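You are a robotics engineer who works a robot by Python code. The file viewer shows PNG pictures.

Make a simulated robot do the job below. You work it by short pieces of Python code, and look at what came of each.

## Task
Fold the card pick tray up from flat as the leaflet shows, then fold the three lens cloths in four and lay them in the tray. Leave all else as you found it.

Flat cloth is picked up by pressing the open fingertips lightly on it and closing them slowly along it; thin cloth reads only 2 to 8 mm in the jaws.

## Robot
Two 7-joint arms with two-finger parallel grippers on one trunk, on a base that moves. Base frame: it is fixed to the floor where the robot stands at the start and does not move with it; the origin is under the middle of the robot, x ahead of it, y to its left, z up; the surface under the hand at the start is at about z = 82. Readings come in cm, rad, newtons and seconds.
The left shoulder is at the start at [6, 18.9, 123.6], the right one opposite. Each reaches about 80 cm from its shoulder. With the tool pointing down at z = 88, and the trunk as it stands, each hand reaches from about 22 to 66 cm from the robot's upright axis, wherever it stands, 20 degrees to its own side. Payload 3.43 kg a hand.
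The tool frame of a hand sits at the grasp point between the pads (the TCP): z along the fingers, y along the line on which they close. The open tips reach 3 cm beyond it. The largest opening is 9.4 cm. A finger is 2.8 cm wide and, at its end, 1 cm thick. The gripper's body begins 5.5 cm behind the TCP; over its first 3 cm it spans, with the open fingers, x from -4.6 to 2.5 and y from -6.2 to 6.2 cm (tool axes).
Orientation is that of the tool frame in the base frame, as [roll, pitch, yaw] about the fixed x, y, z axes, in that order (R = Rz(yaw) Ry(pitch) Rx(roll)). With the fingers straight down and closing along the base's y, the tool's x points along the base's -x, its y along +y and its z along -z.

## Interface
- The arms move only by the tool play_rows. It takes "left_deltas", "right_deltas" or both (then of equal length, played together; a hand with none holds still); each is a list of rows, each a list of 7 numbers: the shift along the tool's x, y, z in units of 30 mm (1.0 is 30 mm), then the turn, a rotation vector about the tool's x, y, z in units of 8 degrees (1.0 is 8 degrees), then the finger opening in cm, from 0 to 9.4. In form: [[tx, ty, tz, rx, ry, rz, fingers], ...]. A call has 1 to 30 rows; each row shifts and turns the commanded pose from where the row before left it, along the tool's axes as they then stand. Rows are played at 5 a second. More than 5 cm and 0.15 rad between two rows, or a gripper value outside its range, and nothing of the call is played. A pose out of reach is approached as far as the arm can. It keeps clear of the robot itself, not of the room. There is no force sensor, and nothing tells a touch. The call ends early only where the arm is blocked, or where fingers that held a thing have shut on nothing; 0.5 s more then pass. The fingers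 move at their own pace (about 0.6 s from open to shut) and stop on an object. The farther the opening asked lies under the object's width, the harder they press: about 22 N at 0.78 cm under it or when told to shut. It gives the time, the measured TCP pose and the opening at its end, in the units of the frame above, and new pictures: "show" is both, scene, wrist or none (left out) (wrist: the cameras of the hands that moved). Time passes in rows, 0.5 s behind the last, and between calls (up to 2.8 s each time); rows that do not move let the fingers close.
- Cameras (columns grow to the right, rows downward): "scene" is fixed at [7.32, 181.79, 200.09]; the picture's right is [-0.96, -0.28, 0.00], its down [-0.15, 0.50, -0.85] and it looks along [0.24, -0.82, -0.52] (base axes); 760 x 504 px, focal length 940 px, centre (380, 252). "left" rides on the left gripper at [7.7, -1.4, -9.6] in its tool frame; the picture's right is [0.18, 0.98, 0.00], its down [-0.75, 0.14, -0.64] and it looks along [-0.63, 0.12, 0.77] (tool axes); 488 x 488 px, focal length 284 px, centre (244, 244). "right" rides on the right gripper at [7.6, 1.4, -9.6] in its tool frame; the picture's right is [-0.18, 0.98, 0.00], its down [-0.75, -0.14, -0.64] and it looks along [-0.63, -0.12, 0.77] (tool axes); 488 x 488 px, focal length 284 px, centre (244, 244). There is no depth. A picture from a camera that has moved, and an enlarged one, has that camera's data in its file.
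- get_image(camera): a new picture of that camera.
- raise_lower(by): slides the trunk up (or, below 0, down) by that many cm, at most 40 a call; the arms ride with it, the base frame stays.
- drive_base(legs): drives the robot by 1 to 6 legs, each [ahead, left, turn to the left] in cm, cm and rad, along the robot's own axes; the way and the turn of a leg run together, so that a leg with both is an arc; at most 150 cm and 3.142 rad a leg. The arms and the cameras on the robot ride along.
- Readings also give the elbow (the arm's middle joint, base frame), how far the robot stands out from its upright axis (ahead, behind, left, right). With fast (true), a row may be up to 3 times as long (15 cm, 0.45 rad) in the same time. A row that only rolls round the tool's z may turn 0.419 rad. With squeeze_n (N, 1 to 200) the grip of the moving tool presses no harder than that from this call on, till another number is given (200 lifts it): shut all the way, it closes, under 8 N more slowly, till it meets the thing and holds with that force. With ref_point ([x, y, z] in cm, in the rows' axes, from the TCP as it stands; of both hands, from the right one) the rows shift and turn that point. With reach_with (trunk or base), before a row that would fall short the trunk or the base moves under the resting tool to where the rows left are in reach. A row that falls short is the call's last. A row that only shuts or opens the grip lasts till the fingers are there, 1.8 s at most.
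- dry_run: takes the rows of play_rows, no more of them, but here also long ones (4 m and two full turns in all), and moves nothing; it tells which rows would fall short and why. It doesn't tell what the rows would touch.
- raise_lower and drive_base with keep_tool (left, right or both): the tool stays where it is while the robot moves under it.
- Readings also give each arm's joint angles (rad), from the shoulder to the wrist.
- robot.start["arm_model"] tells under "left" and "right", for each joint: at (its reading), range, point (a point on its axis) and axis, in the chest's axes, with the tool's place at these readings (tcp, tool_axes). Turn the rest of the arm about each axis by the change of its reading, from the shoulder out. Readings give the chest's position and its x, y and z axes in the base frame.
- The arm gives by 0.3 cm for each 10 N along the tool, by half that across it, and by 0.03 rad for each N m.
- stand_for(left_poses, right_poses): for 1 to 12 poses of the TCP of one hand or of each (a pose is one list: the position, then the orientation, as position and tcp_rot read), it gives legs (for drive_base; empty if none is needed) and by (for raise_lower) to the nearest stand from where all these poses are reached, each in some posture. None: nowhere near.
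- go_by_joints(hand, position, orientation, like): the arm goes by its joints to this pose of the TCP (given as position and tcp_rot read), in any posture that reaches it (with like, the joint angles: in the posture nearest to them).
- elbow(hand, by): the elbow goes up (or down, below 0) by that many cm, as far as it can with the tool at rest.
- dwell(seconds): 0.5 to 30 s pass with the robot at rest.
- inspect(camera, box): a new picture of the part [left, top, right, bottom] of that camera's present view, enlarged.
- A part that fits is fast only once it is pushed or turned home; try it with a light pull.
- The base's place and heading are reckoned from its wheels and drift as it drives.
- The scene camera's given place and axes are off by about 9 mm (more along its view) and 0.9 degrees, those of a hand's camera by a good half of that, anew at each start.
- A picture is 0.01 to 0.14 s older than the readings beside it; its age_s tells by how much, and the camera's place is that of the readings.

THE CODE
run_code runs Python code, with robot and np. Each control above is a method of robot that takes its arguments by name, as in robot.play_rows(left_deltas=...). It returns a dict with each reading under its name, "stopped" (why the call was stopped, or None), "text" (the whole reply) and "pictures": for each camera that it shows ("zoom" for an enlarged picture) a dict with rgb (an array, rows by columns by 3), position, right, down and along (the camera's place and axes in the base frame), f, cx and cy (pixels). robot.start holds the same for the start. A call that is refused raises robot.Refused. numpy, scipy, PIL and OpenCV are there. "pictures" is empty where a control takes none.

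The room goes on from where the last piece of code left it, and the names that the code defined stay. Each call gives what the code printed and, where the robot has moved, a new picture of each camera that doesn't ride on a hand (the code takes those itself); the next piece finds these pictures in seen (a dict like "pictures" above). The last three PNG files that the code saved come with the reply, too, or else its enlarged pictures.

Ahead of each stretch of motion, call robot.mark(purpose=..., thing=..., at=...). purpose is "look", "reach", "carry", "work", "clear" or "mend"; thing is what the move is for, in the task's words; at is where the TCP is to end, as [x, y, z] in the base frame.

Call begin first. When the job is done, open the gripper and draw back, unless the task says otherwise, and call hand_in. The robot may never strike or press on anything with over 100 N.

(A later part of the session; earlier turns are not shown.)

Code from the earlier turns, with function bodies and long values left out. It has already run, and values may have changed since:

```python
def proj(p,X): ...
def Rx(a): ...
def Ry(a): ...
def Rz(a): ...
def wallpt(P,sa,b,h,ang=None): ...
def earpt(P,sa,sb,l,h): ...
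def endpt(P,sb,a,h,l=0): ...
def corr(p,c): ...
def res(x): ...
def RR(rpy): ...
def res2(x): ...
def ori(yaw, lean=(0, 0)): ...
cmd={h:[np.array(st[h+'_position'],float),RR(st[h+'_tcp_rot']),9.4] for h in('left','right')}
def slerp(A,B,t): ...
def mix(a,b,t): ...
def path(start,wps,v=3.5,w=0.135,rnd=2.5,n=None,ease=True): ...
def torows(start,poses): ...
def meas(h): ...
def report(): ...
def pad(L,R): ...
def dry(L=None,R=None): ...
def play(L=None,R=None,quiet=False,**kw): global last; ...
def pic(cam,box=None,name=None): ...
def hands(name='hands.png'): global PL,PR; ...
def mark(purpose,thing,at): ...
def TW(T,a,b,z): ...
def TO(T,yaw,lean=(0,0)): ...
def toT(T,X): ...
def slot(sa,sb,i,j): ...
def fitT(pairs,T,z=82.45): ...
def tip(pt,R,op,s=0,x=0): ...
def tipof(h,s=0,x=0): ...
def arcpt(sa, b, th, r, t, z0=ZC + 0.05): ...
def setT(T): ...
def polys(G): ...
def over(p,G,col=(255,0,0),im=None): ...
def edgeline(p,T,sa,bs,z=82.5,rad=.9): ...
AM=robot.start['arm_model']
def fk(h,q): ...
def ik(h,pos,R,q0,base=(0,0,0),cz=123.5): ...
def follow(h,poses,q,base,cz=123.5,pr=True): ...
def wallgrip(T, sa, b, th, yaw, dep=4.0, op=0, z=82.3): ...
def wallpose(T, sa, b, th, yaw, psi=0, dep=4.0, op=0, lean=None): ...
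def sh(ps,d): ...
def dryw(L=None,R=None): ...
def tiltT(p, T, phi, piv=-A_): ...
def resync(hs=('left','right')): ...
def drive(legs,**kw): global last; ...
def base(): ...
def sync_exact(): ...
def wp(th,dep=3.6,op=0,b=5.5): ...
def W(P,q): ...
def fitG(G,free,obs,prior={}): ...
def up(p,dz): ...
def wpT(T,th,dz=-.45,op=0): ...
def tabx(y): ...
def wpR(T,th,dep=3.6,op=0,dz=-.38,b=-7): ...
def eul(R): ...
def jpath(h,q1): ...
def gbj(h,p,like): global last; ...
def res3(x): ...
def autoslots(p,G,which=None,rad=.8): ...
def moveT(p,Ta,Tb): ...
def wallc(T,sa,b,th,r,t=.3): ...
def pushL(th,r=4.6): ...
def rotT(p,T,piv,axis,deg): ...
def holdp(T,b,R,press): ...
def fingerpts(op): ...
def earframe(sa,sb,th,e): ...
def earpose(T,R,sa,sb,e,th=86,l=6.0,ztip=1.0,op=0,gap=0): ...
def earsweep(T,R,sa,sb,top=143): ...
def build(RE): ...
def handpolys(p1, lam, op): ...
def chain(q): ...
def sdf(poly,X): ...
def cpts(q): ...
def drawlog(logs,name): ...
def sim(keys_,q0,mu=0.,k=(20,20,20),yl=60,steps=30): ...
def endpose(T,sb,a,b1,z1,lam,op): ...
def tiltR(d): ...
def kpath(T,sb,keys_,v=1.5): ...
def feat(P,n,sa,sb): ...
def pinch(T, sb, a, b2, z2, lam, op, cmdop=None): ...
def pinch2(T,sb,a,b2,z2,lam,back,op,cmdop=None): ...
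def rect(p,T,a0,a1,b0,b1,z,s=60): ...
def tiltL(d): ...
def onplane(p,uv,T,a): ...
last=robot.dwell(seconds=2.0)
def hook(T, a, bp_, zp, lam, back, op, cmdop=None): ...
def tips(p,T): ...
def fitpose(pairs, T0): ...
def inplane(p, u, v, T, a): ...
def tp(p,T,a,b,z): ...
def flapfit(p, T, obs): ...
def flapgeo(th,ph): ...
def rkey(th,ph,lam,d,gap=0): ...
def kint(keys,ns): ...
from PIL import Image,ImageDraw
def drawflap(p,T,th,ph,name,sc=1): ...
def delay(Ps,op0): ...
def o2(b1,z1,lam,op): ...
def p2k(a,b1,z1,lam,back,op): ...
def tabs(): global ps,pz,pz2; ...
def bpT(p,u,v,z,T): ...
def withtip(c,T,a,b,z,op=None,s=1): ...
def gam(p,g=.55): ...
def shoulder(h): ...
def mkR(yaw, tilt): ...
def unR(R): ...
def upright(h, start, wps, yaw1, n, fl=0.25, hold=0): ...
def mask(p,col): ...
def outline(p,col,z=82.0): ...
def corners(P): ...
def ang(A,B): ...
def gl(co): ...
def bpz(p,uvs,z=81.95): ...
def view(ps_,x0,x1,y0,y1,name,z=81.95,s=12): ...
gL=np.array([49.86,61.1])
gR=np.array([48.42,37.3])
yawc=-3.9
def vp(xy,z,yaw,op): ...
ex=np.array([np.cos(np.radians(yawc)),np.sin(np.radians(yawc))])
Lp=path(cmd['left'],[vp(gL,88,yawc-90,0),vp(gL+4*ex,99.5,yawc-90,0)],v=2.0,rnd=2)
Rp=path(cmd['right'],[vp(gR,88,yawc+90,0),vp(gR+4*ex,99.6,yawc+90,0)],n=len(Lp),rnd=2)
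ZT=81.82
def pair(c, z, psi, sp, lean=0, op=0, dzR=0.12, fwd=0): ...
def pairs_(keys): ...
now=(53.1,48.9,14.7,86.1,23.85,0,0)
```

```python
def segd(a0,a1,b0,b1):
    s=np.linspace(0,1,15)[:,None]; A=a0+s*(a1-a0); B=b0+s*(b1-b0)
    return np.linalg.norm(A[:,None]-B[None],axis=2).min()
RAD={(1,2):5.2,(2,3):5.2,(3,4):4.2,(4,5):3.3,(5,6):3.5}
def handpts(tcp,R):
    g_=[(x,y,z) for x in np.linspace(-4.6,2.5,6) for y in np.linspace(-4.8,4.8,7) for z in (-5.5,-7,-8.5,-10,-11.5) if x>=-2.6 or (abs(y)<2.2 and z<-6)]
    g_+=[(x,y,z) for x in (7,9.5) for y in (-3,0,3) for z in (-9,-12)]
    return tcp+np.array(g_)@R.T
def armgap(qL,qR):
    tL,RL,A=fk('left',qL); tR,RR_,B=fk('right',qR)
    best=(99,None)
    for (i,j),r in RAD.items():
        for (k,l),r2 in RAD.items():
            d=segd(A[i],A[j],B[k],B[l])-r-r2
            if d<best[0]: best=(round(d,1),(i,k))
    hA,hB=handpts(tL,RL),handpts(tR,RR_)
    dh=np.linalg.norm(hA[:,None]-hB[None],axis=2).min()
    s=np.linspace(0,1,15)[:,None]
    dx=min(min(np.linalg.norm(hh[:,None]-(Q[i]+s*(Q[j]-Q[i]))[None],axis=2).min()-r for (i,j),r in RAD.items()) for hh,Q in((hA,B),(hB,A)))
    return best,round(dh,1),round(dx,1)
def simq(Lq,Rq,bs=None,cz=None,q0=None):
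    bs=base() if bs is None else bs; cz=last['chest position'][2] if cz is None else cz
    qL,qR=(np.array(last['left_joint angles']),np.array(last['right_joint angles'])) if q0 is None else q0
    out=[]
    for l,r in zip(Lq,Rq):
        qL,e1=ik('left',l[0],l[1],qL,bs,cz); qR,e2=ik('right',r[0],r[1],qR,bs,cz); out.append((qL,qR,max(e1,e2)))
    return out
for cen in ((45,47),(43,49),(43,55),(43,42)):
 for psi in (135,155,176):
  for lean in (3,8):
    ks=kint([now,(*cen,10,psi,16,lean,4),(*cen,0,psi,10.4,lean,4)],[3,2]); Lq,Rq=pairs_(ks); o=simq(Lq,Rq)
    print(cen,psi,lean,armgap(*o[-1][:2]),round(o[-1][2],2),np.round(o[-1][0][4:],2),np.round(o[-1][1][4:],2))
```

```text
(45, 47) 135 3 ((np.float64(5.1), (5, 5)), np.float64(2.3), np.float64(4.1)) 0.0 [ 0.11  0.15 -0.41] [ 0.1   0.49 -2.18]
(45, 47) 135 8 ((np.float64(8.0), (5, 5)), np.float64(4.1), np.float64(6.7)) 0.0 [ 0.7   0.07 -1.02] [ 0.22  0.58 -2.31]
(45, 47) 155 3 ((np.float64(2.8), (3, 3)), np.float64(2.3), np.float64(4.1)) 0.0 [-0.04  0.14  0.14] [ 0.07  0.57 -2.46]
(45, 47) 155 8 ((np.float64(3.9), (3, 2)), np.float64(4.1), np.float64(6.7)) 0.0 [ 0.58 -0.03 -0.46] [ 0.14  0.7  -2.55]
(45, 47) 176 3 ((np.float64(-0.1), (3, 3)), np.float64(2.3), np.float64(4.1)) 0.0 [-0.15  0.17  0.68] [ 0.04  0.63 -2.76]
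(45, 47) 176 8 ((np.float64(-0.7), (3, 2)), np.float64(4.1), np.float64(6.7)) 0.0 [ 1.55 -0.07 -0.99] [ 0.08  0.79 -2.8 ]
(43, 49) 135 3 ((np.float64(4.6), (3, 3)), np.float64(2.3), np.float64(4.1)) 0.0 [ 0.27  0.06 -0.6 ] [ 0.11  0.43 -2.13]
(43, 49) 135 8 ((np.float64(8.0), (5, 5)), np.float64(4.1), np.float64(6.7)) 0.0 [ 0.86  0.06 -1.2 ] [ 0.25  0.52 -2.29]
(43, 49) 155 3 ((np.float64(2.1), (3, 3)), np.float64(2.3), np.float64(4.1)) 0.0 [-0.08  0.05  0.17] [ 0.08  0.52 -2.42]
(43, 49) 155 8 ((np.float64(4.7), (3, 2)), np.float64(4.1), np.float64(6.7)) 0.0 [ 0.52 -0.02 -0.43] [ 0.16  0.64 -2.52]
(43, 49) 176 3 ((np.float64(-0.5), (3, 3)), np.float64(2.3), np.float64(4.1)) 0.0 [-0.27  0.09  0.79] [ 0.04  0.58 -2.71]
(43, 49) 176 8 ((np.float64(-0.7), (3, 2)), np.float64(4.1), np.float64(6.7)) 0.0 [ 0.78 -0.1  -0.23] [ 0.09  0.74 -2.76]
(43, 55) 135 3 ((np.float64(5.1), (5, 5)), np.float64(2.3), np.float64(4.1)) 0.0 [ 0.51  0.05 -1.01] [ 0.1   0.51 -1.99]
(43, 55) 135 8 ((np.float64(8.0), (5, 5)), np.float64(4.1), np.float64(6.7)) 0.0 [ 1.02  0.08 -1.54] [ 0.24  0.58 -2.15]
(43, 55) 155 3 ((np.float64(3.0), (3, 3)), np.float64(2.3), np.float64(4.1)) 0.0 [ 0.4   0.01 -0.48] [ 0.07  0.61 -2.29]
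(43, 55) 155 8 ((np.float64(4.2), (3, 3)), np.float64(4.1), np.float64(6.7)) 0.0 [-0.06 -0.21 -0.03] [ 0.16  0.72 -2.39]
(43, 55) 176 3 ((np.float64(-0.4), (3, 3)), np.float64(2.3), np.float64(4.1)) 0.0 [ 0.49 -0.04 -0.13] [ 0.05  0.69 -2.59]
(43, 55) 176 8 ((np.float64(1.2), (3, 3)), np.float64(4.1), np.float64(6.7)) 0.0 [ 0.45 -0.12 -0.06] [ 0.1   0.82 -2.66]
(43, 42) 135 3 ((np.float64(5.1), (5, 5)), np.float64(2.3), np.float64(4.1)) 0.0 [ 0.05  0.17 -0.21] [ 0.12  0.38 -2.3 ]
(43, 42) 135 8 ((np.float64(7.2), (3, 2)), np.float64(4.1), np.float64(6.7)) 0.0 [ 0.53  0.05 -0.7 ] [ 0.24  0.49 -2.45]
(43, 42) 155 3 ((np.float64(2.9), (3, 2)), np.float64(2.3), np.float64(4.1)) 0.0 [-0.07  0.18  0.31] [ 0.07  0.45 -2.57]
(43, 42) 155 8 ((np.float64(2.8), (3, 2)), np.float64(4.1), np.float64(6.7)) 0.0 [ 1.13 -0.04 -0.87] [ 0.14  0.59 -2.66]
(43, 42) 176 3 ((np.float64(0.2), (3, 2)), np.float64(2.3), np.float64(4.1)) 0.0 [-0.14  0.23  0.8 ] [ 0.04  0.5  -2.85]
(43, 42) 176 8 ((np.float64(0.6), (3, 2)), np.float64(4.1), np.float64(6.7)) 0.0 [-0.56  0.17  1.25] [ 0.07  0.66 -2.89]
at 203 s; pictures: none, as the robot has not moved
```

```python
def smooth(keys,v=2.2,wdeg=7,rnd=2.0):
    # keys: (x,y,z,psi,sp,lean,op); resample evenly with rounded corners
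    K=np.array(keys,float); dense=[K[0]]
    for a,b in zip(K[:-1],K[1:]):
        L=max(np.linalg.norm(b[:3]-a[:3])+abs(b[3]-a[3])*np.pi/180*a[4]/2*.6+abs(b[4]-a[4])/4,abs(b[3]-a[3])/wdeg*v,1e-6); n=max(1,int(round(L/.1)))
        dense+=[a+(b-a)*(i+1)/n for i in range(n)]
    Dn=np.array(dense); k=int(rnd/.1)
    if k>1:
        Pd=np.vstack([2*Dn[0]-Dn[1:k+1][::-1],Dn,2*Dn[-1]-Dn[-k-1:-1][::-1]]); ker=np.hanning(2*k+1); ker/=ker.sum()
        Dn=np.array([np.convolve(Pd[:,j],ker,'valid') for j in range(Pd.shape[1])]).T
    n=int(np.ceil(len(Dn)*.1/v))+1
    wts=np.ones(n); wts[0]=.5; wts[-1]=.5; s=np.cumsum(wts)/wts.sum()
    return [Dn[int(round(t*(len(Dn)-1)))] for t in s]
psi1=60; f1=np.array([np.cos(np.radians(psi1-90)),np.sin(np.radians(psi1-90))])
S1=np.array([46.3,50.]); E1=S1-6*f1; H1=E1+16.5*f1
ks=smooth([now,(*H1,14.7,psi1,23.85,0,0)],rnd=0)+smooth([(*H1,14.7,psi1,23.85,0,0),(*(H1-2.5*f1),13.0,psi1,23.85,0,0),(*(E1+1*f1),1.3,psi1,23.85,0,0),(*E1,.9,psi1,23.85,0,0)],v=2.0,rnd=1)
Lp,Rp=pairs_(ks); print(len(Lp),dryw(Lp,Rp))
o=simq(Lp,Rp); print([armgap(*x[:2])[0][0] for x in o[::3]],max(x[2] for x in o)); print(np.round(o[4][0],2),np.round(o[-1][1],2))
print(np.round(ks,1))
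```

```text
17 every row is in reach
[np.float64(16.9), np.float64(16.6), np.float64(16.5), np.float64(16.5), np.float64(15.5), np.float64(13.8)] 0.33097259176860133
[-0.24  1.29 -0.21  1.11  0.    0.94 -1.85] [-0.41  0.76  0.71  1.69 -0.03 -0.02 -0.61]
[[53.4 48.4 14.7 82.9 23.8  0.   0. ]
 [54.  47.3 14.7 76.2 23.8  0.   0. ]
 [54.5 46.3 14.7 69.9 23.8  0.   0. ]
 [55.1 45.3 14.7 63.2 23.8  0.   0. ]
 [55.4 44.8 14.7 60.  23.8  0.   0. ]
 [54.7 45.2 14.1 60.  23.8  0.   0. ]
 [53.3 46.  13.  60.  23.8  0.   0. ]
 [52.  46.7 11.7 60.  23.8  0.   0. ]
 [50.7 47.4 10.4 60.  23.8  0.   0. ]
 [49.5 48.2  9.1 60.  23.8  0.   0. ]
 [48.2 48.9  7.8 60.  23.8  0.   0. ]
 [46.9 49.6  6.4 60.  23.8  0.   0. ]
 [45.7 50.3  5.2 60.  23.8  0.   0. ]
 [44.4 51.1  3.8 60.  23.8  0.   0. ]
 [43.1 51.8  2.5 60.  23.8  0.   0. ]
 [41.9 52.6  1.3 60.  23.8  0.   0. ]
 [41.1 53.   0.9 60.  23.8  0.   0. ]]
at 203 s; pictures: scene
```

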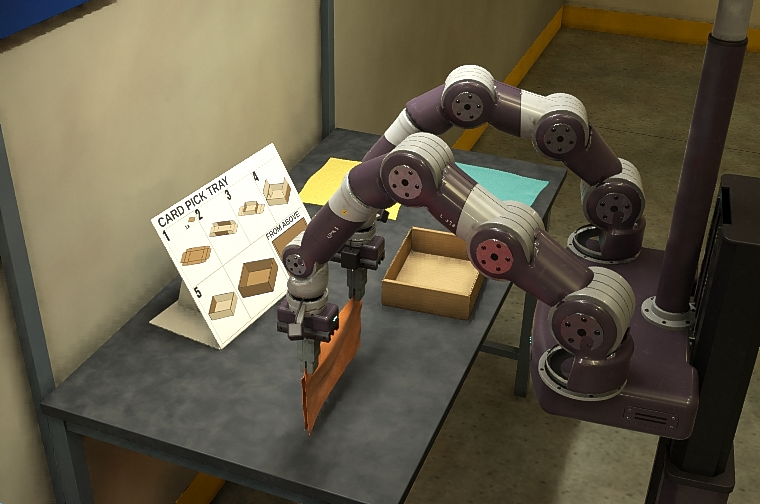

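```python
H1=E1+15.7*f1
ks=smooth([now,(*H1,14.7,psi1,23.85,0,0)],rnd=0)+smooth([(*H1,14.7,psi1,23.85,0,0),(*(H1-2.3*f1),13.0,psi1,23.85,0,0),(*(E1+.8*f1),1.3,psi1,23.85,0,0),(*E1,.9,psi1,23.85,0,0)],v=2.0,rnd=1)
Lp,Rp=pairs_(ks); t=dryw(Lp,Rp); print(t)
if 'every row' in t:
    mark('work','orange lens cloth',Lp[-1][0])
    play(Lp,Rp)
    hands('h.png')
    so=pic('scene',[240,290,456,474],'s.png')
```

```text
every row is in reach
left at [47.03 63.3  85.74] meas-cmd [-0.04 -0.03  0.02] rot err deg [ 0.15 -0.19  0.22] open 0.26 q [-0.13  1.19  0.    1.75 -0.02  0.19 -1.93]
right at [35.08 42.64 85.97] meas-cmd [-0.06 -0.03  0.13] rot err deg [-0.05  0.14  0.02] open 0.26 q [-0.41  0.7   0.79  1.65  0.01 -0.   -0.65]
t 206.9 chest [1.89, 49.85, 123.77]
at 207 s; pictures: scene, h.png, s.png
```

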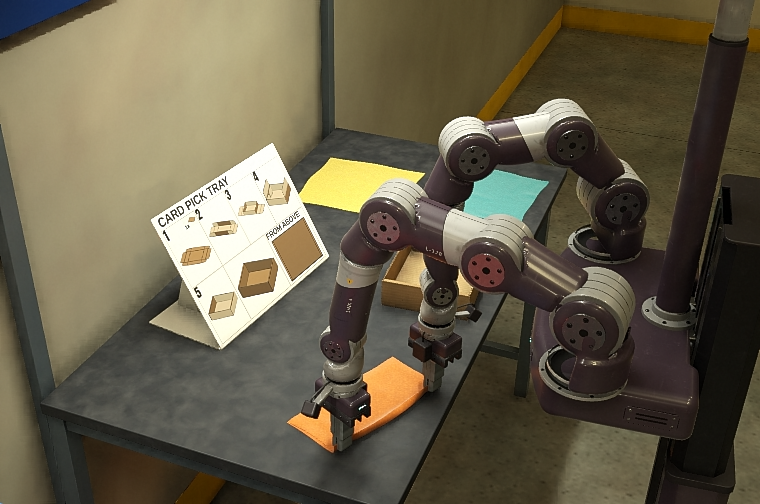

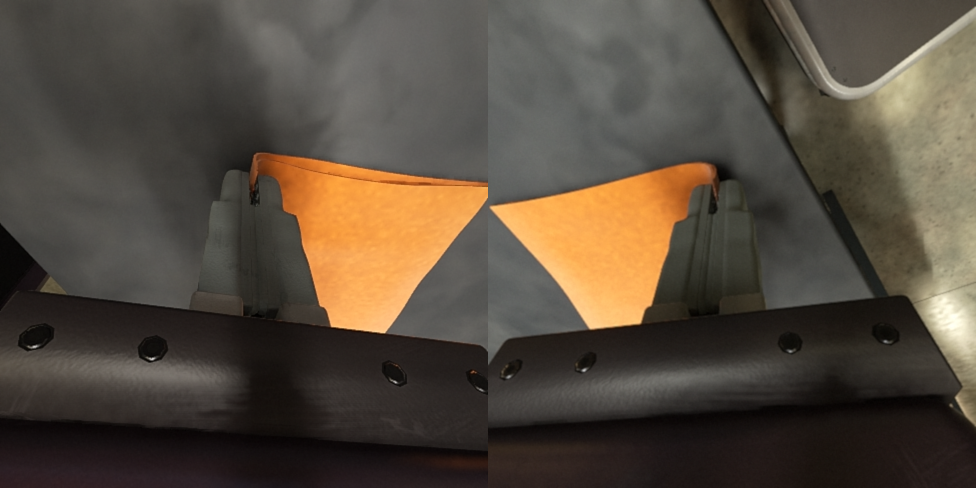

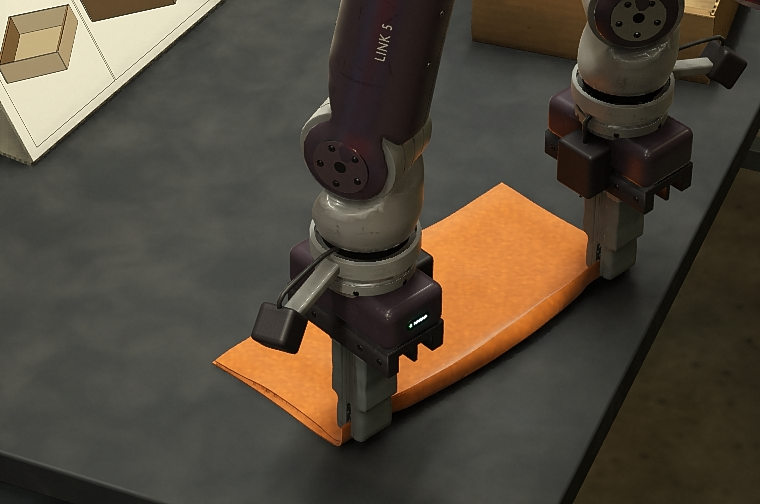

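```python
ks=[(*E1,.9,psi1,23.85,0,2.4),(*(E1-.4*f1),1.2,psi1,23.85,0,4.6),(*(E1-.8*f1),2.6,psi1,23.85,0,4.6),(*(E1-.8*f1),5,psi1,23.85,0,4.6)]
Lp,Rp=pairs_(ks)
mark('clear','orange lens cloth',Lp[-1][0])
play(Lp,Rp)
hands('h.png')
so=pic('scene',[240,290,456,474],'s.png')
```

```text
left at [46.37 63.66 89.85] meas-cmd [-0.   -0.07  0.03] rot err deg [ 0.08 -0.09 -0.01] open 4.54 q [-0.12  1.06  0.    1.86 -0.01  0.22 -1.96]
right at [34.27 43.02 90.13] meas-cmd [-0.18 -0.05  0.19] rot err deg [-0.05  0.14  0.02] open 4.54 q [-0.43  0.5   0.87  1.71  0.    0.07 -0.62]
t 208.4 chest [1.8, 49.8, 123.54]
at 208 s; pictures: scene, h.png, s.png
```

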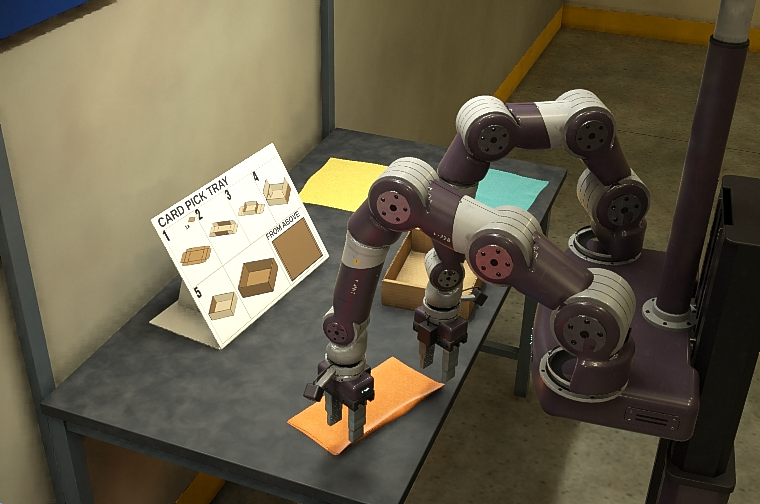

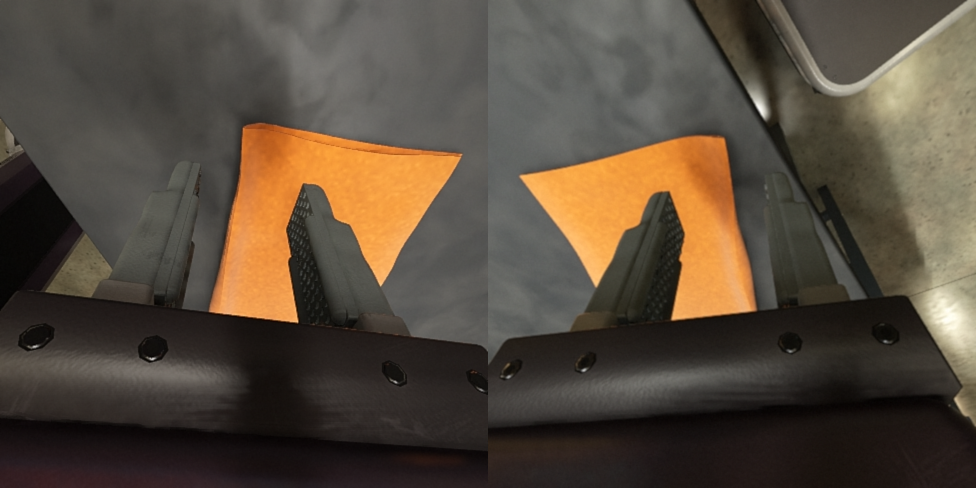

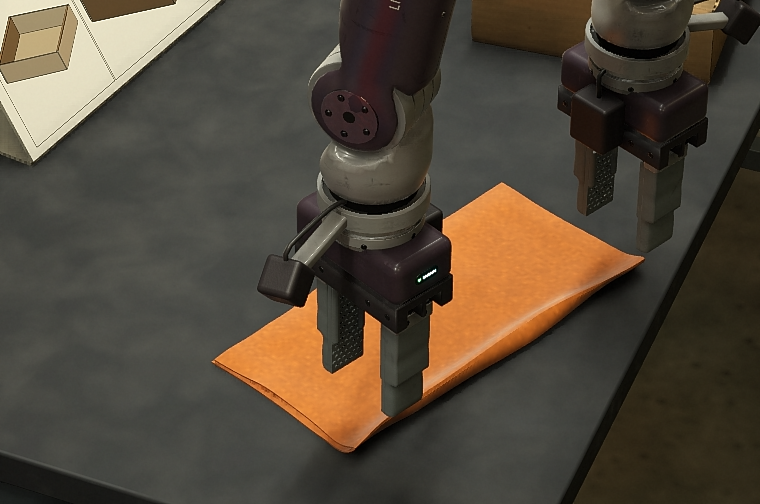

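```python
print('L open corner',bpz(PL,[(462,154)],82.1),'fold end',bpz(PL,[(243,127)],82.4),bpz(PL,[(212,310)],82.6))
print('R open corner',bpz(PR,[(32,175)],82.1),'fold end',bpz(PR,[(236,138)],82.4),bpz(PR,[(268,310)],82.6))
print('scene',bpz(so,[(212,361),(503,183)],82.1),bpz(so,[(350,451),(644,260)],82.3))
view([PL,PR,so],28,64,31,71,'o.png',z=82.2,s=10)
```

```text
L open corner [[58.78 59.91]] fold end [[46.84 65.74]] [[38.85 51.29]]
R open corner [[45.11 34.72]] fold end [[33.09 41.62]] [[41.62 55.96]]
scene [[59.07 59.09]
 [45.51 34.31]] [[47.35 64.73]
 [33.44 40.16]]
at 208 s; pictures: o.png
```

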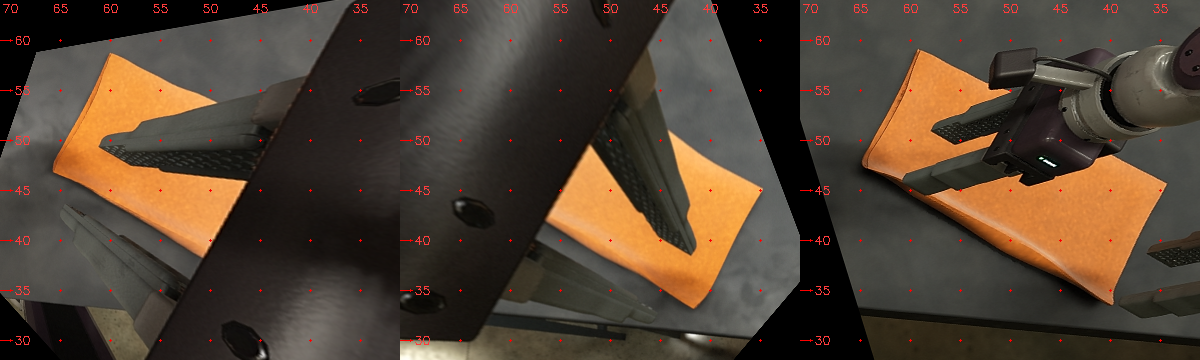

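```python
def pair(c,z,psi,sp,lean=0,op=0,dzR=.12,near=None):
    e=np.array([np.cos(np.radians(psi)),np.sin(np.radians(psi))])
    out=[]
    for h,s,yaw,dz in (('left',1,psi-180,0),('right',-1,psi,dzR)):
        xy=np.array(c)+s*sp/2*e; t=-s*lean*e
        if near is not None and near>0:   # keep an almost in-plane lean exactly in the arm's plane
            r=xy-shoulder(h); r/=np.linalg.norm(r)
            if (t@r)>0.9*lean: t=(1-near)*t+near*(t@r)*r
        R=mkR(yaw,t); tip=np.r_[xy,ZT+z+dz]
        out.append([tip-3*R[:,2],R,op])
    return out
def pairs_(keys,**kw): 
    P=[pair(k[0:2],*k[2:],**kw) for k in keys]; return [p[0] for p in P],[p[1] for p in P]
k0=(*(E1-.8*f1),5,psi1,23.85,0,4.6); S2=np.array([45.8,50.6]); psi2=151
ks=smooth([k0,(*S2,6,135,13.5,0,4.6)],v=3.5,wdeg=7.4,rnd=0)[:-1]
ks+=kint([ks[-1],(*S2,4,psi2,10.0,6,4.6)],[4])
Lp,Rp=pairs_(ks,near=1); print(len(Lp),dryw(Lp,Rp))
o=simq(Lp,Rp); print([armgap(*x[:2]) for x in o[-6:]]); print([np.round(x[0][4:6],2).tolist() for x in o]); print([np.round(x[1][4:6],2).tolist() for x in o])
print(np.round(ks,1))
```

```text
15 every row is in reach
[((np.float64(7.9), (5, 5)), np.float64(5.7), np.float64(7.0)), ((np.float64(6.9), (5, 4)), np.float64(4.8), np.float64(6.1)), ((np.float64(6.8), (5, 5)), np.float64(4.3), np.float64(5.8)), ((np.float64(6.3), (3, 3)), np.float64(3.8), np.float64(5.6)), ((np.float64(5.8), (3, 3)), np.float64(3.4), np.float64(5.4)), ((np.float64(5.2), (3, 3)), np.float64(2.9), np.float64(5.3))]
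[[0.0, 0.24], [0.0, 0.24], [0.0, 0.23], [0.0, 0.23], [0.0, 0.22], [0.0, 0.21], [0.0, 0.21], [0.0, 0.21], [0.0, 0.21], [0.0, 0.22], [0.0, 0.24], [0.0, 0.2], [0.0, 0.16], [0.0, 0.12], [0.01, 0.08]]
[[0.01, 0.09], [0.0, 0.13], [0.0, 0.18], [0.0, 0.23], [0.0, 0.28], [0.0, 0.33], [0.0, 0.38], [0.0, 0.43], [0.0, 0.48], [0.0, 0.52], [0.0, 0.56], [0.04, 0.6], [0.08, 0.63], [0.1, 0.67], [0.12, 0.72]]
[[ 40.7  53.3   5.   63.4  23.4   0.    4.6]
 [ 41.1  53.    5.1  70.1  22.5   0.    4.6]
 [ 41.6  52.8   5.2  77.1  21.5   0.    4.6]
 [ 42.1  52.5   5.3  83.9  20.6   0.    4.6]
 [ 42.6  52.3   5.4  90.6  19.6   0.    4.6]
 [ 43.1  52.    5.5  97.6  18.7   0.    4.6]
 [ 43.6  51.7   5.6 104.4  17.7   0.    4.6]
 [ 44.1  51.5   5.7 111.1  16.8   0.    4.6]
 [ 44.6  51.2   5.8 117.9  15.9   0.    4.6]
 [ 45.1  51.    5.9 124.9  14.9   0.    4.6]
 [ 45.6  50.7   6.  131.6  14.    0.    4.6]
 [ 45.6  50.7   5.5 136.5  13.    1.5   4.6]
 [ 45.7  50.7   5.  141.3  12.    3.    4.6]
 [ 45.7  50.6   4.5 146.2  11.    4.5   4.6]
 [ 45.8  50.6   4.  151.   10.    6.    4.6]]
at 208 s; pictures: scene
```

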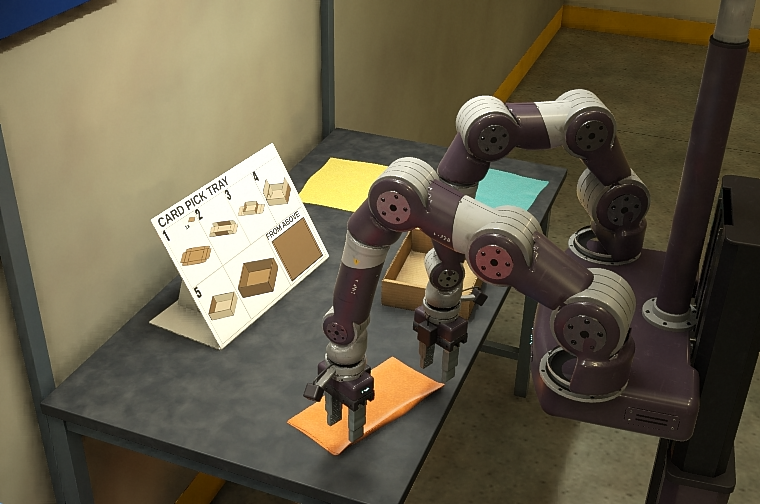

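```python
mark('reach','orange lens cloth',Lp[-1][0])
play(Lp,Rp)
hands('h.png')
so=pic('scene',[240,290,456,474],'s.png')
view([PL,PR],28,64,31,71,'o.png',z=82.15,s=12)
```

```text
left at [41.19 53.16 88.8 ] meas-cmd [ 0.05  0.   -0.  ] rot err deg [0.17 0.18 0.12] open 4.54 q [-0.43  0.99  0.13  1.95  0.1  -0.02 -0.16]
right at [50.38 48.07 89.06] meas-cmd [-0.07  0.05  0.14] rot err deg [ 0.21 -0.04 -0.01] open 4.54 q [-0.35  0.99  0.49  1.07  0.13  0.66 -2.4 ]
t 212.1 chest [1.92, 49.82, 123.53]
at 212 s; pictures: scene, h.png, s.png, o.png
```

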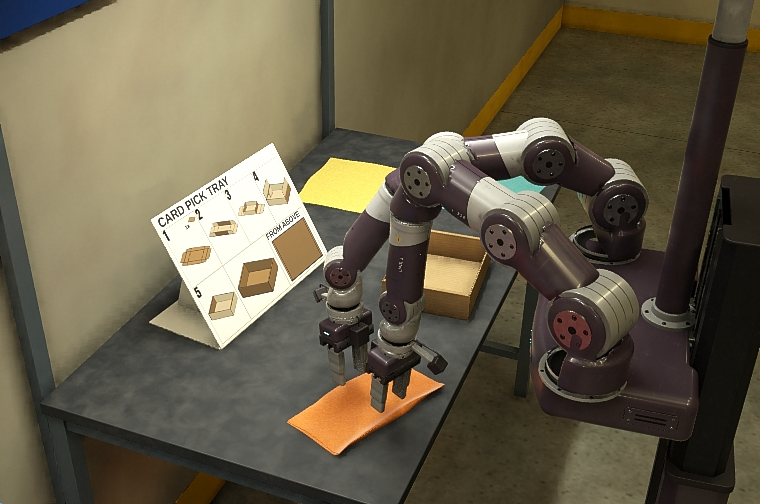

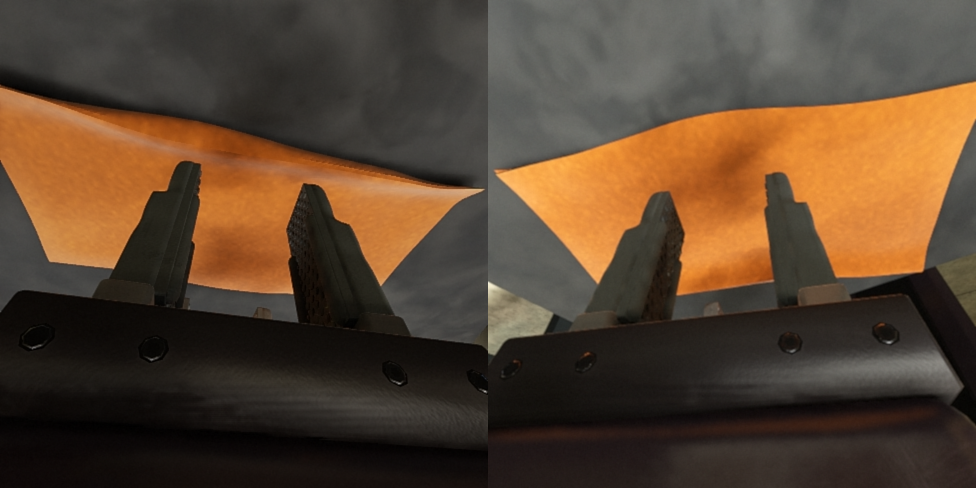

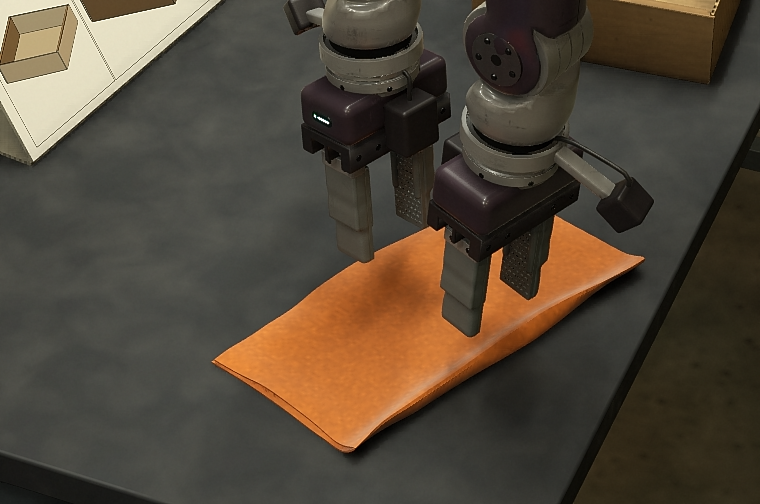

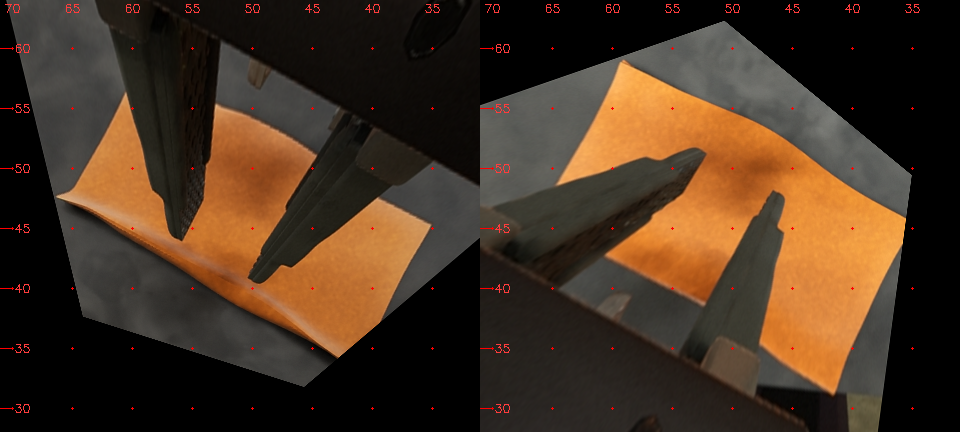

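```python
S2=np.array([45.55,50.75]); psi2=151.8; sp2=9.9
ks=[(*S2,z,psi2,sp2,6,5.0) for z in (2.8,1.5,.7,.3,.08)]
Lp,Rp=pairs_(ks,near=1); print(dryw(Lp,Rp))
mark('reach','orange lens cloth',Lp[-1][0])
play(Lp,Rp)
hands('h.png')
so=pic('scene',[270,330,456,464],'s.png')
```

```text
every row is in reach
left at [41.   53.15 85.08] meas-cmd [ 0.1  -0.07  0.2 ] rot err deg [-0.21  0.14  0.03] open 4.94 q [-0.43  1.09  0.17  1.85 -0.05 -0.08 -0.01]
right at [50.14 48.24 85.13] meas-cmd [-0.05 -0.02  0.13] rot err deg [ 0.09  0.1  -0.11] open 4.94 q [-0.36  1.11  0.48  1.    0.14  0.63 -2.41]
t 213.9 chest [1.88, 49.82, 123.53]
at 214 s; pictures: scene, h.png, s.png
```

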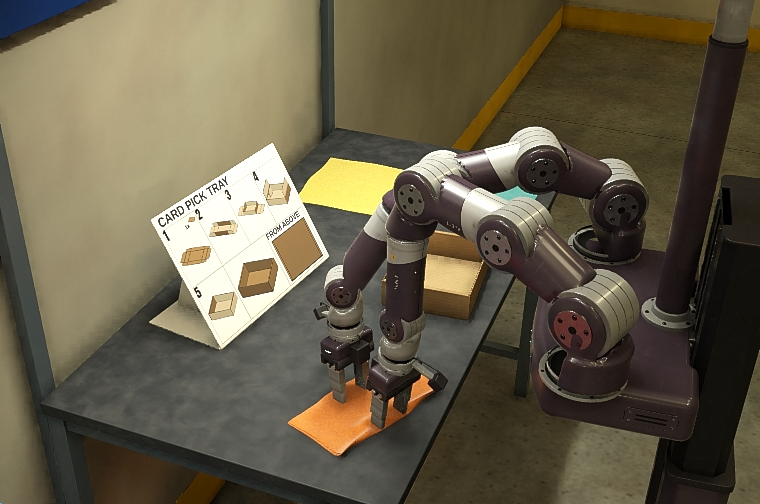

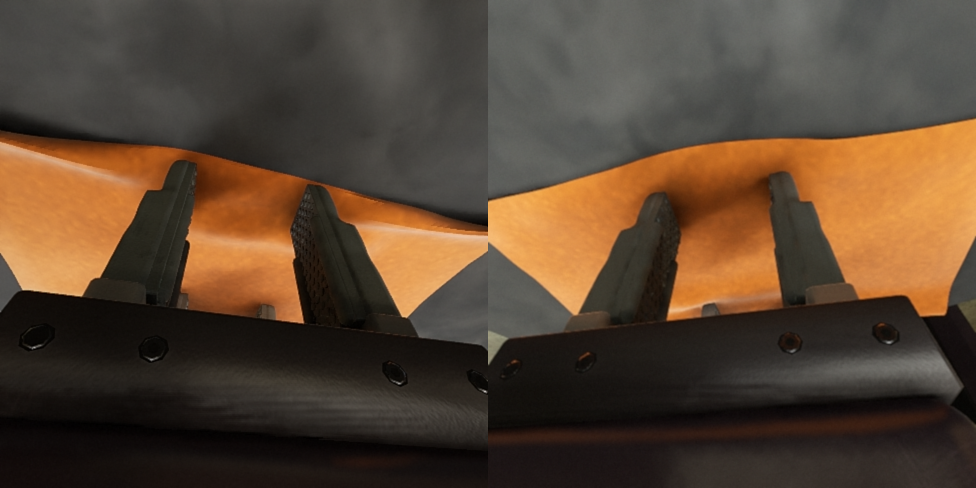

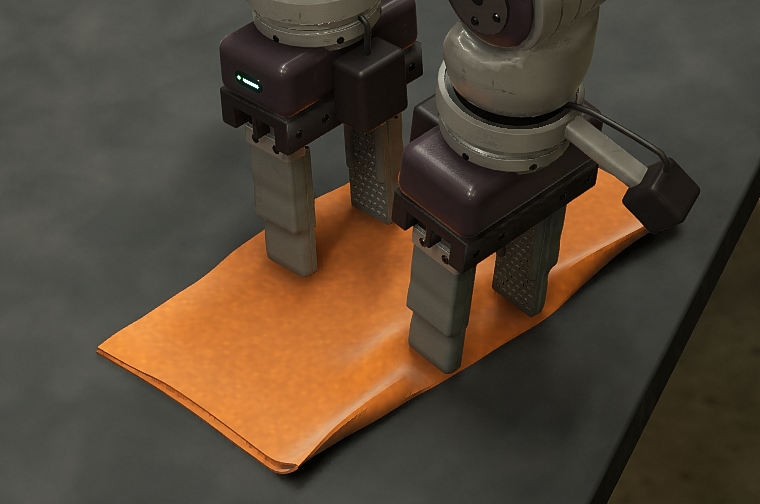

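```python
Lp,Rp=pairs_([(*S2,.05,psi2,sp2,6,5.0)],near=1,dzR=-.15)
mark('reach','orange lens cloth',Rp[-1][0])
play(Lp,Rp)
```

```text
left at [40.98 53.16 85.08] meas-cmd [ 0.08 -0.06  0.23] rot err deg [-0.27  0.17  0.02] open 4.94 q [-0.43  1.09  0.17  1.85 -0.05 -0.08 -0.  ]
right at [50.13 48.24 85.09] meas-cmd [-0.06 -0.02  0.39] rot err deg [ 0.09  0.1  -0.11] open 4.94 q [-0.36  1.11  0.48  0.99  0.13  0.63 -2.4 ]
t 214.5 chest [1.83, 49.81, 123.54]
at 215 s; pictures: scene
```

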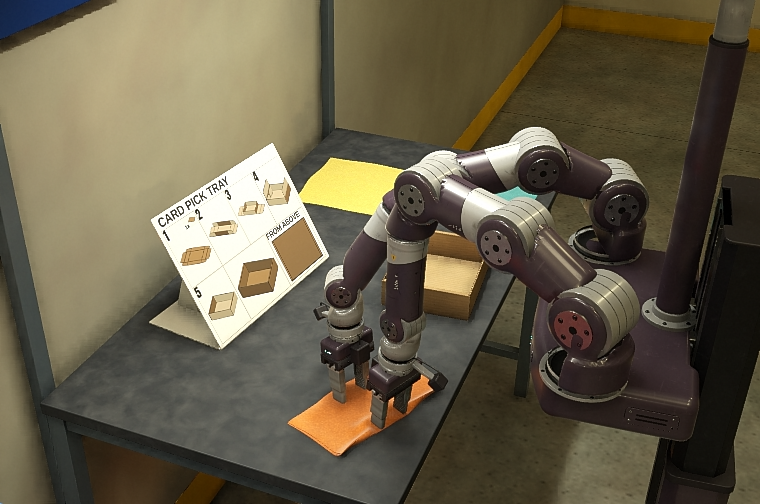

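```python
ops=np.r_[np.linspace(4.5,1.3,7),0,0]
ks=[(*S2,.05+.012*i,psi2,sp2,6,o) for i,o in enumerate(ops)]
Lp,Rp=pairs_(ks,near=1,dzR=-.12)
mark('work','orange lens cloth',Lp[-1][0])
play(Lp,Rp)
hands('h.png')
so=pic('scene',[270,330,456,464],'s.png')
a=pic('left',[190,110,320,240]); b=pic('right',[160,110,290,240])
Image.fromarray(np.hstack([gam(a,.8),gam(b,.8)])).save('z.png')
```

```text
left at [41.05 53.12 85.11] meas-cmd [ 0.15 -0.1   0.16] rot err deg [-0.32 -0.06 -0.15] open 0.4 q [-0.43  1.09  0.18  1.85 -0.05 -0.08 -0.01]
right at [50.15 48.21 85.09] meas-cmd [-0.04 -0.05  0.26] rot err deg [0.24 0.02 0.1 ] open 0.61 q [-0.36  1.11  0.48  1.    0.14  0.62 -2.42]
t 223.0 chest [1.85, 49.79, 123.53]
at 223 s; pictures: scene, h.png, s.png, z.png
```

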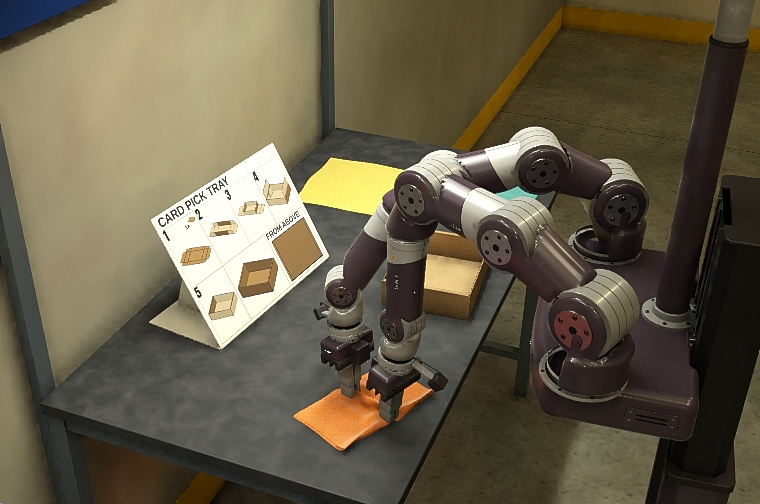

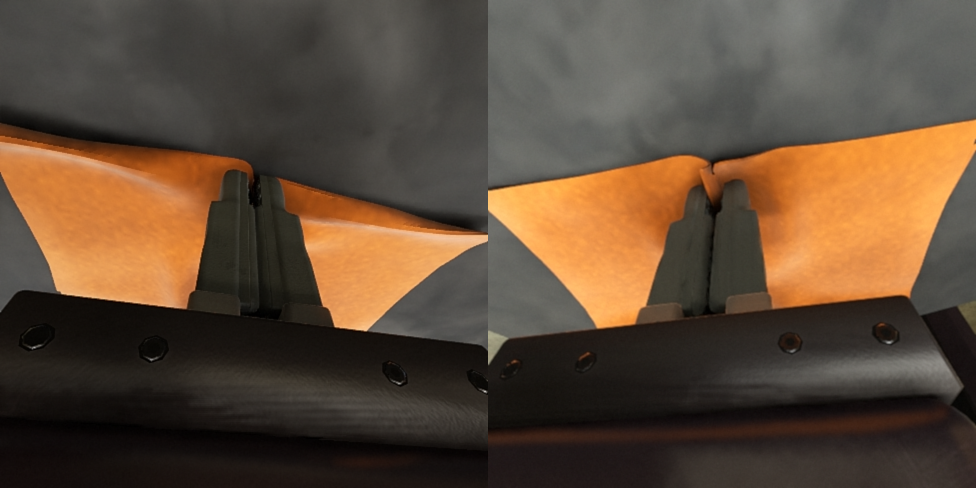

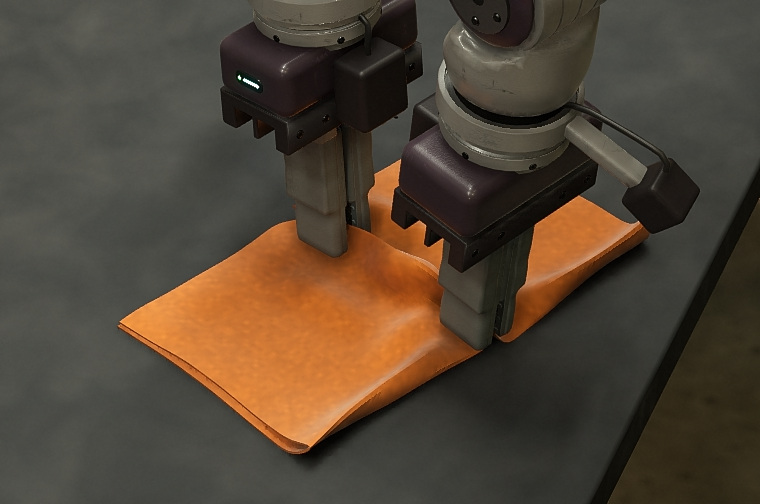

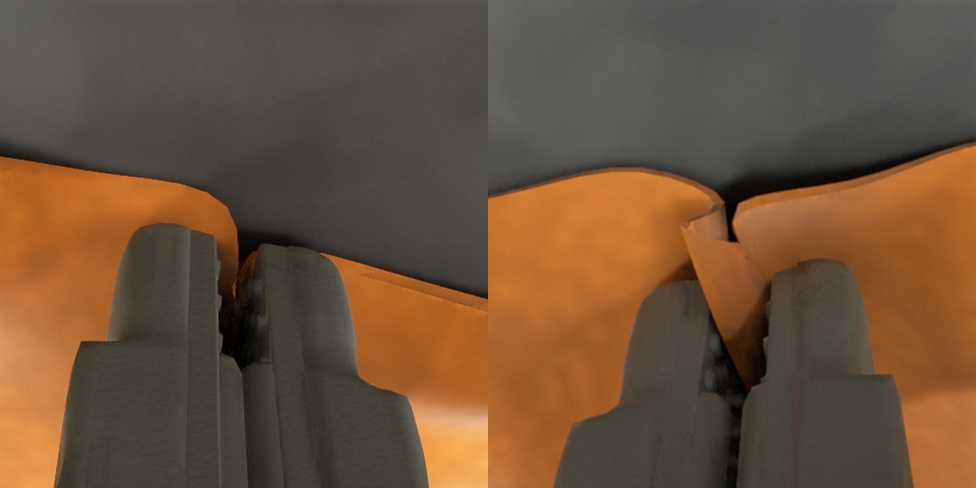

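```python
ks=[(*S2,z,psi2,sp2,6,0) for z in (.7,1.8,3.3,5,6.5)]
Lp,Rp=pairs_(ks,near=1)
print(dryw(Lp,Rp))
mark('work','orange lens cloth',Lp[-1][0])
play(Lp,Rp)
hands('h.png')
so=pic('scene',[270,310,456,464],'s.png')
```

```text
every row is in reach
left at [41.05 53.13 91.25] meas-cmd [ 0.15 -0.09 -0.05] rot err deg [-0.04 -0.02 -0.07] open 0.38 q [-0.43  0.92  0.13  2.   -0.09  0.    0.03]
right at [50.15 48.18 91.54] meas-cmd [-0.04 -0.08  0.12] rot err deg [0.22 0.22 0.06] open 0.5 q [-0.36  0.92  0.49  1.12  0.13  0.68 -2.4 ]
t 224.7 chest [1.97, 49.82, 123.52]
at 225 s; pictures: scene, h.png, s.png
```

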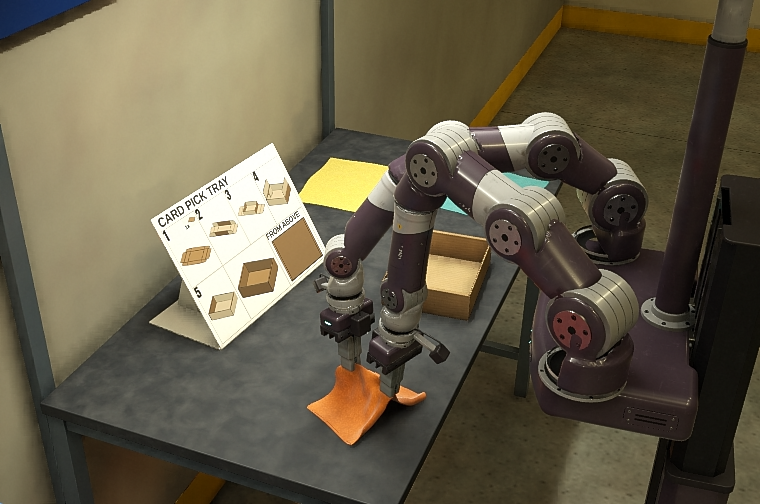

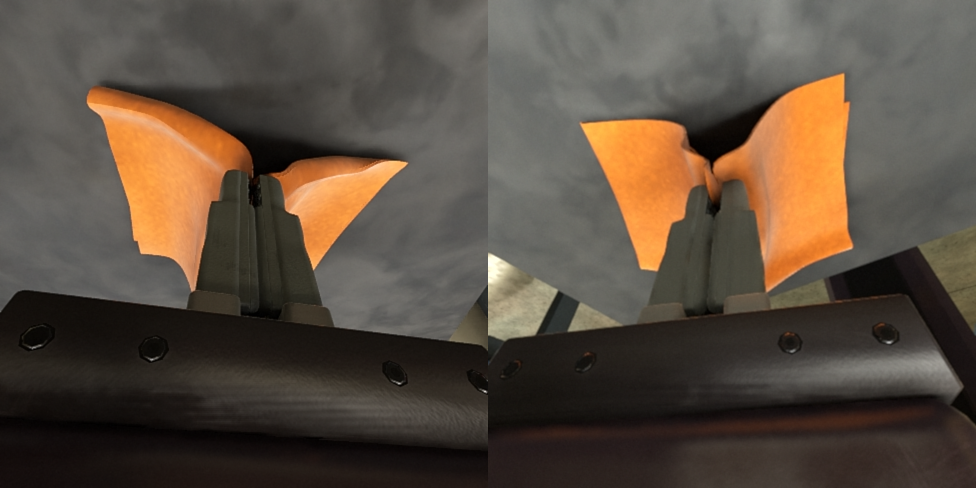

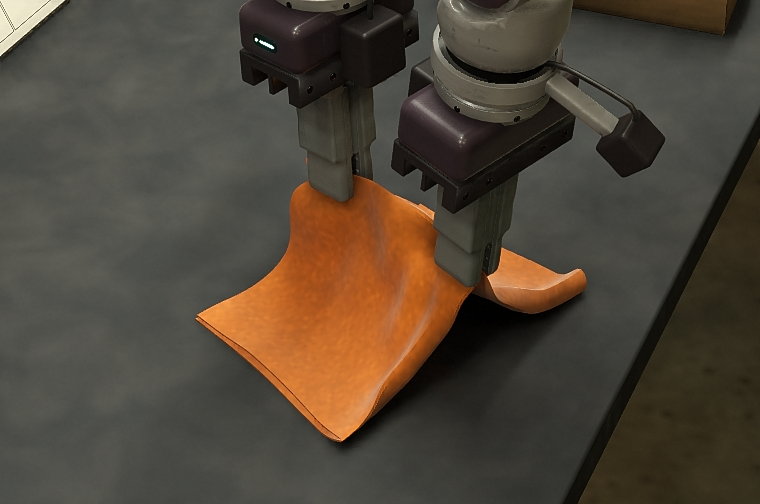

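```python
def pairw(k,wl,wr,dzR=.12):
    # like pair(), with the part of each lean that lies across the arm's plane scaled by wl / wr
    c,z,psi,sp,lean,op=k[0:2],*k[2:7]
    e=np.array([np.cos(np.radians(psi)),np.sin(np.radians(psi))]); out=[]
    for h,s,yaw,dz,w_ in (('left',1,psi-180,0,wl),('right',-1,psi,dzR,wr)):
        xy=np.array(c)+s*sp/2*e; t=-s*lean*e; r=xy-shoulder(h); r/=np.linalg.norm(r)
        t=(t@r)*r+w_*(t-(t@r)*r); R=mkR(yaw,t); out.append([np.r_[xy,ZT+z+dz]-3*R[:,2],R,op])
    return out
C2=np.array([49.5,49.8])
ks=smooth([(*S2,6.5,psi2,sp2,6,0),(*S2,13.5,psi2,sp2,6,0),(*(S2+[1,-.2]),17,135,sp2,6,0),(*C2,22,89.5,sp2+.1,5.5,0)],v=2.2,wdeg=7,rnd=1.5)
P_=[pairw(k,np.clip((psi2-k[3])/35,0,1),1) for k in ks]; Lp=[p[0] for p in P_]; Rp=[p[1] for p in P_]
print(len(Lp),dryw(Lp,Rp))
o=simq(Lp,Rp); print([(float(armgap(*x[:2])[0][0]),float(armgap(*x[:2])[1])) for x in o]); print([np.round(x[0][4:6],2).tolist() for x in o]); print([np.round(x[1][4:6],2).tolist() for x in o])
```

```text
14 every row is in reach
[(4.8, 2.8), (5.6, 2.8), (6.0, 2.8), (6.3, 2.8), (6.3, 2.8), (6.2, 2.8), (6.2, 2.8), (6.2, 2.8), (6.2, 2.8), (6.3, 2.8), (6.2, 2.8), (6.2, 2.8), (6.2, 2.8), (6.2, 2.8)]
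[[0.01, 0.05], [0.0, 0.12], [0.0, 0.18], [0.0, 0.24], [0.02, 0.29], [0.04, 0.35], [0.07, 0.41], [0.1, 0.46], [0.13, 0.52], [0.14, 0.58], [0.14, 0.64], [0.14, 0.7], [0.13, 0.76], [0.13, 0.79]]
[[0.12, 0.72], [0.11, 0.76], [0.11, 0.8], [0.11, 0.83], [0.11, 0.84], [0.12, 0.85], [0.13, 0.85], [0.13, 0.85], [0.13, 0.84], [0.14, 0.83], [0.14, 0.82], [0.13, 0.82], [0.13, 0.81], [0.13, 0.81]]
at 225 s; pictures: scene
```

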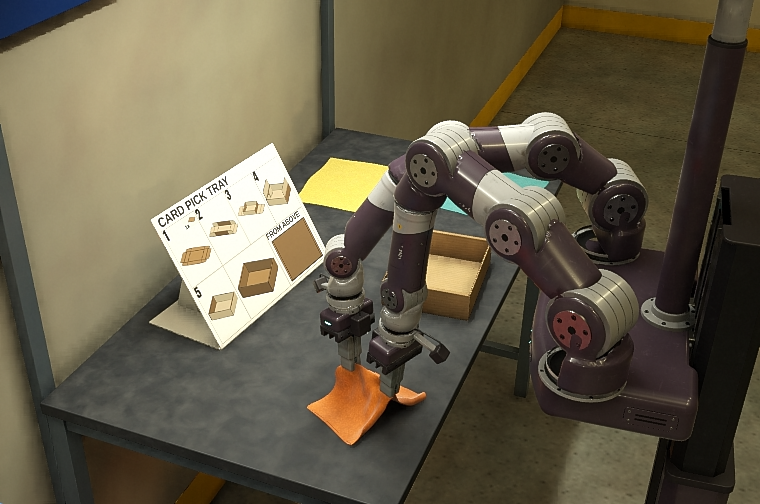

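```python
mark('work','orange lens cloth',Lp[-1][0])
play(Lp,Rp)
hands('h.png')
so=pic('scene',[240,260,456,434],'s.png')
```

```text
left at [ 49.56  55.   106.76] meas-cmd [ 0.01 -0.09 -0.05] rot err deg [ 0.11 -0.21 -0.1 ] open 0.37 q [-0.27  0.74 -0.08  1.78  0.14  0.67 -1.42]
right at [ 49.34  44.47 106.98] meas-cmd [-0.11 -0.04  0.05] rot err deg [0.17 0.03 0.21] open 0.46 q [-0.28  0.45  0.48  1.44  0.14  0.74 -1.4 ]
t 228.0 chest [1.92, 49.82, 123.53]
at 228 s; pictures: scene, h.png, s.png
```

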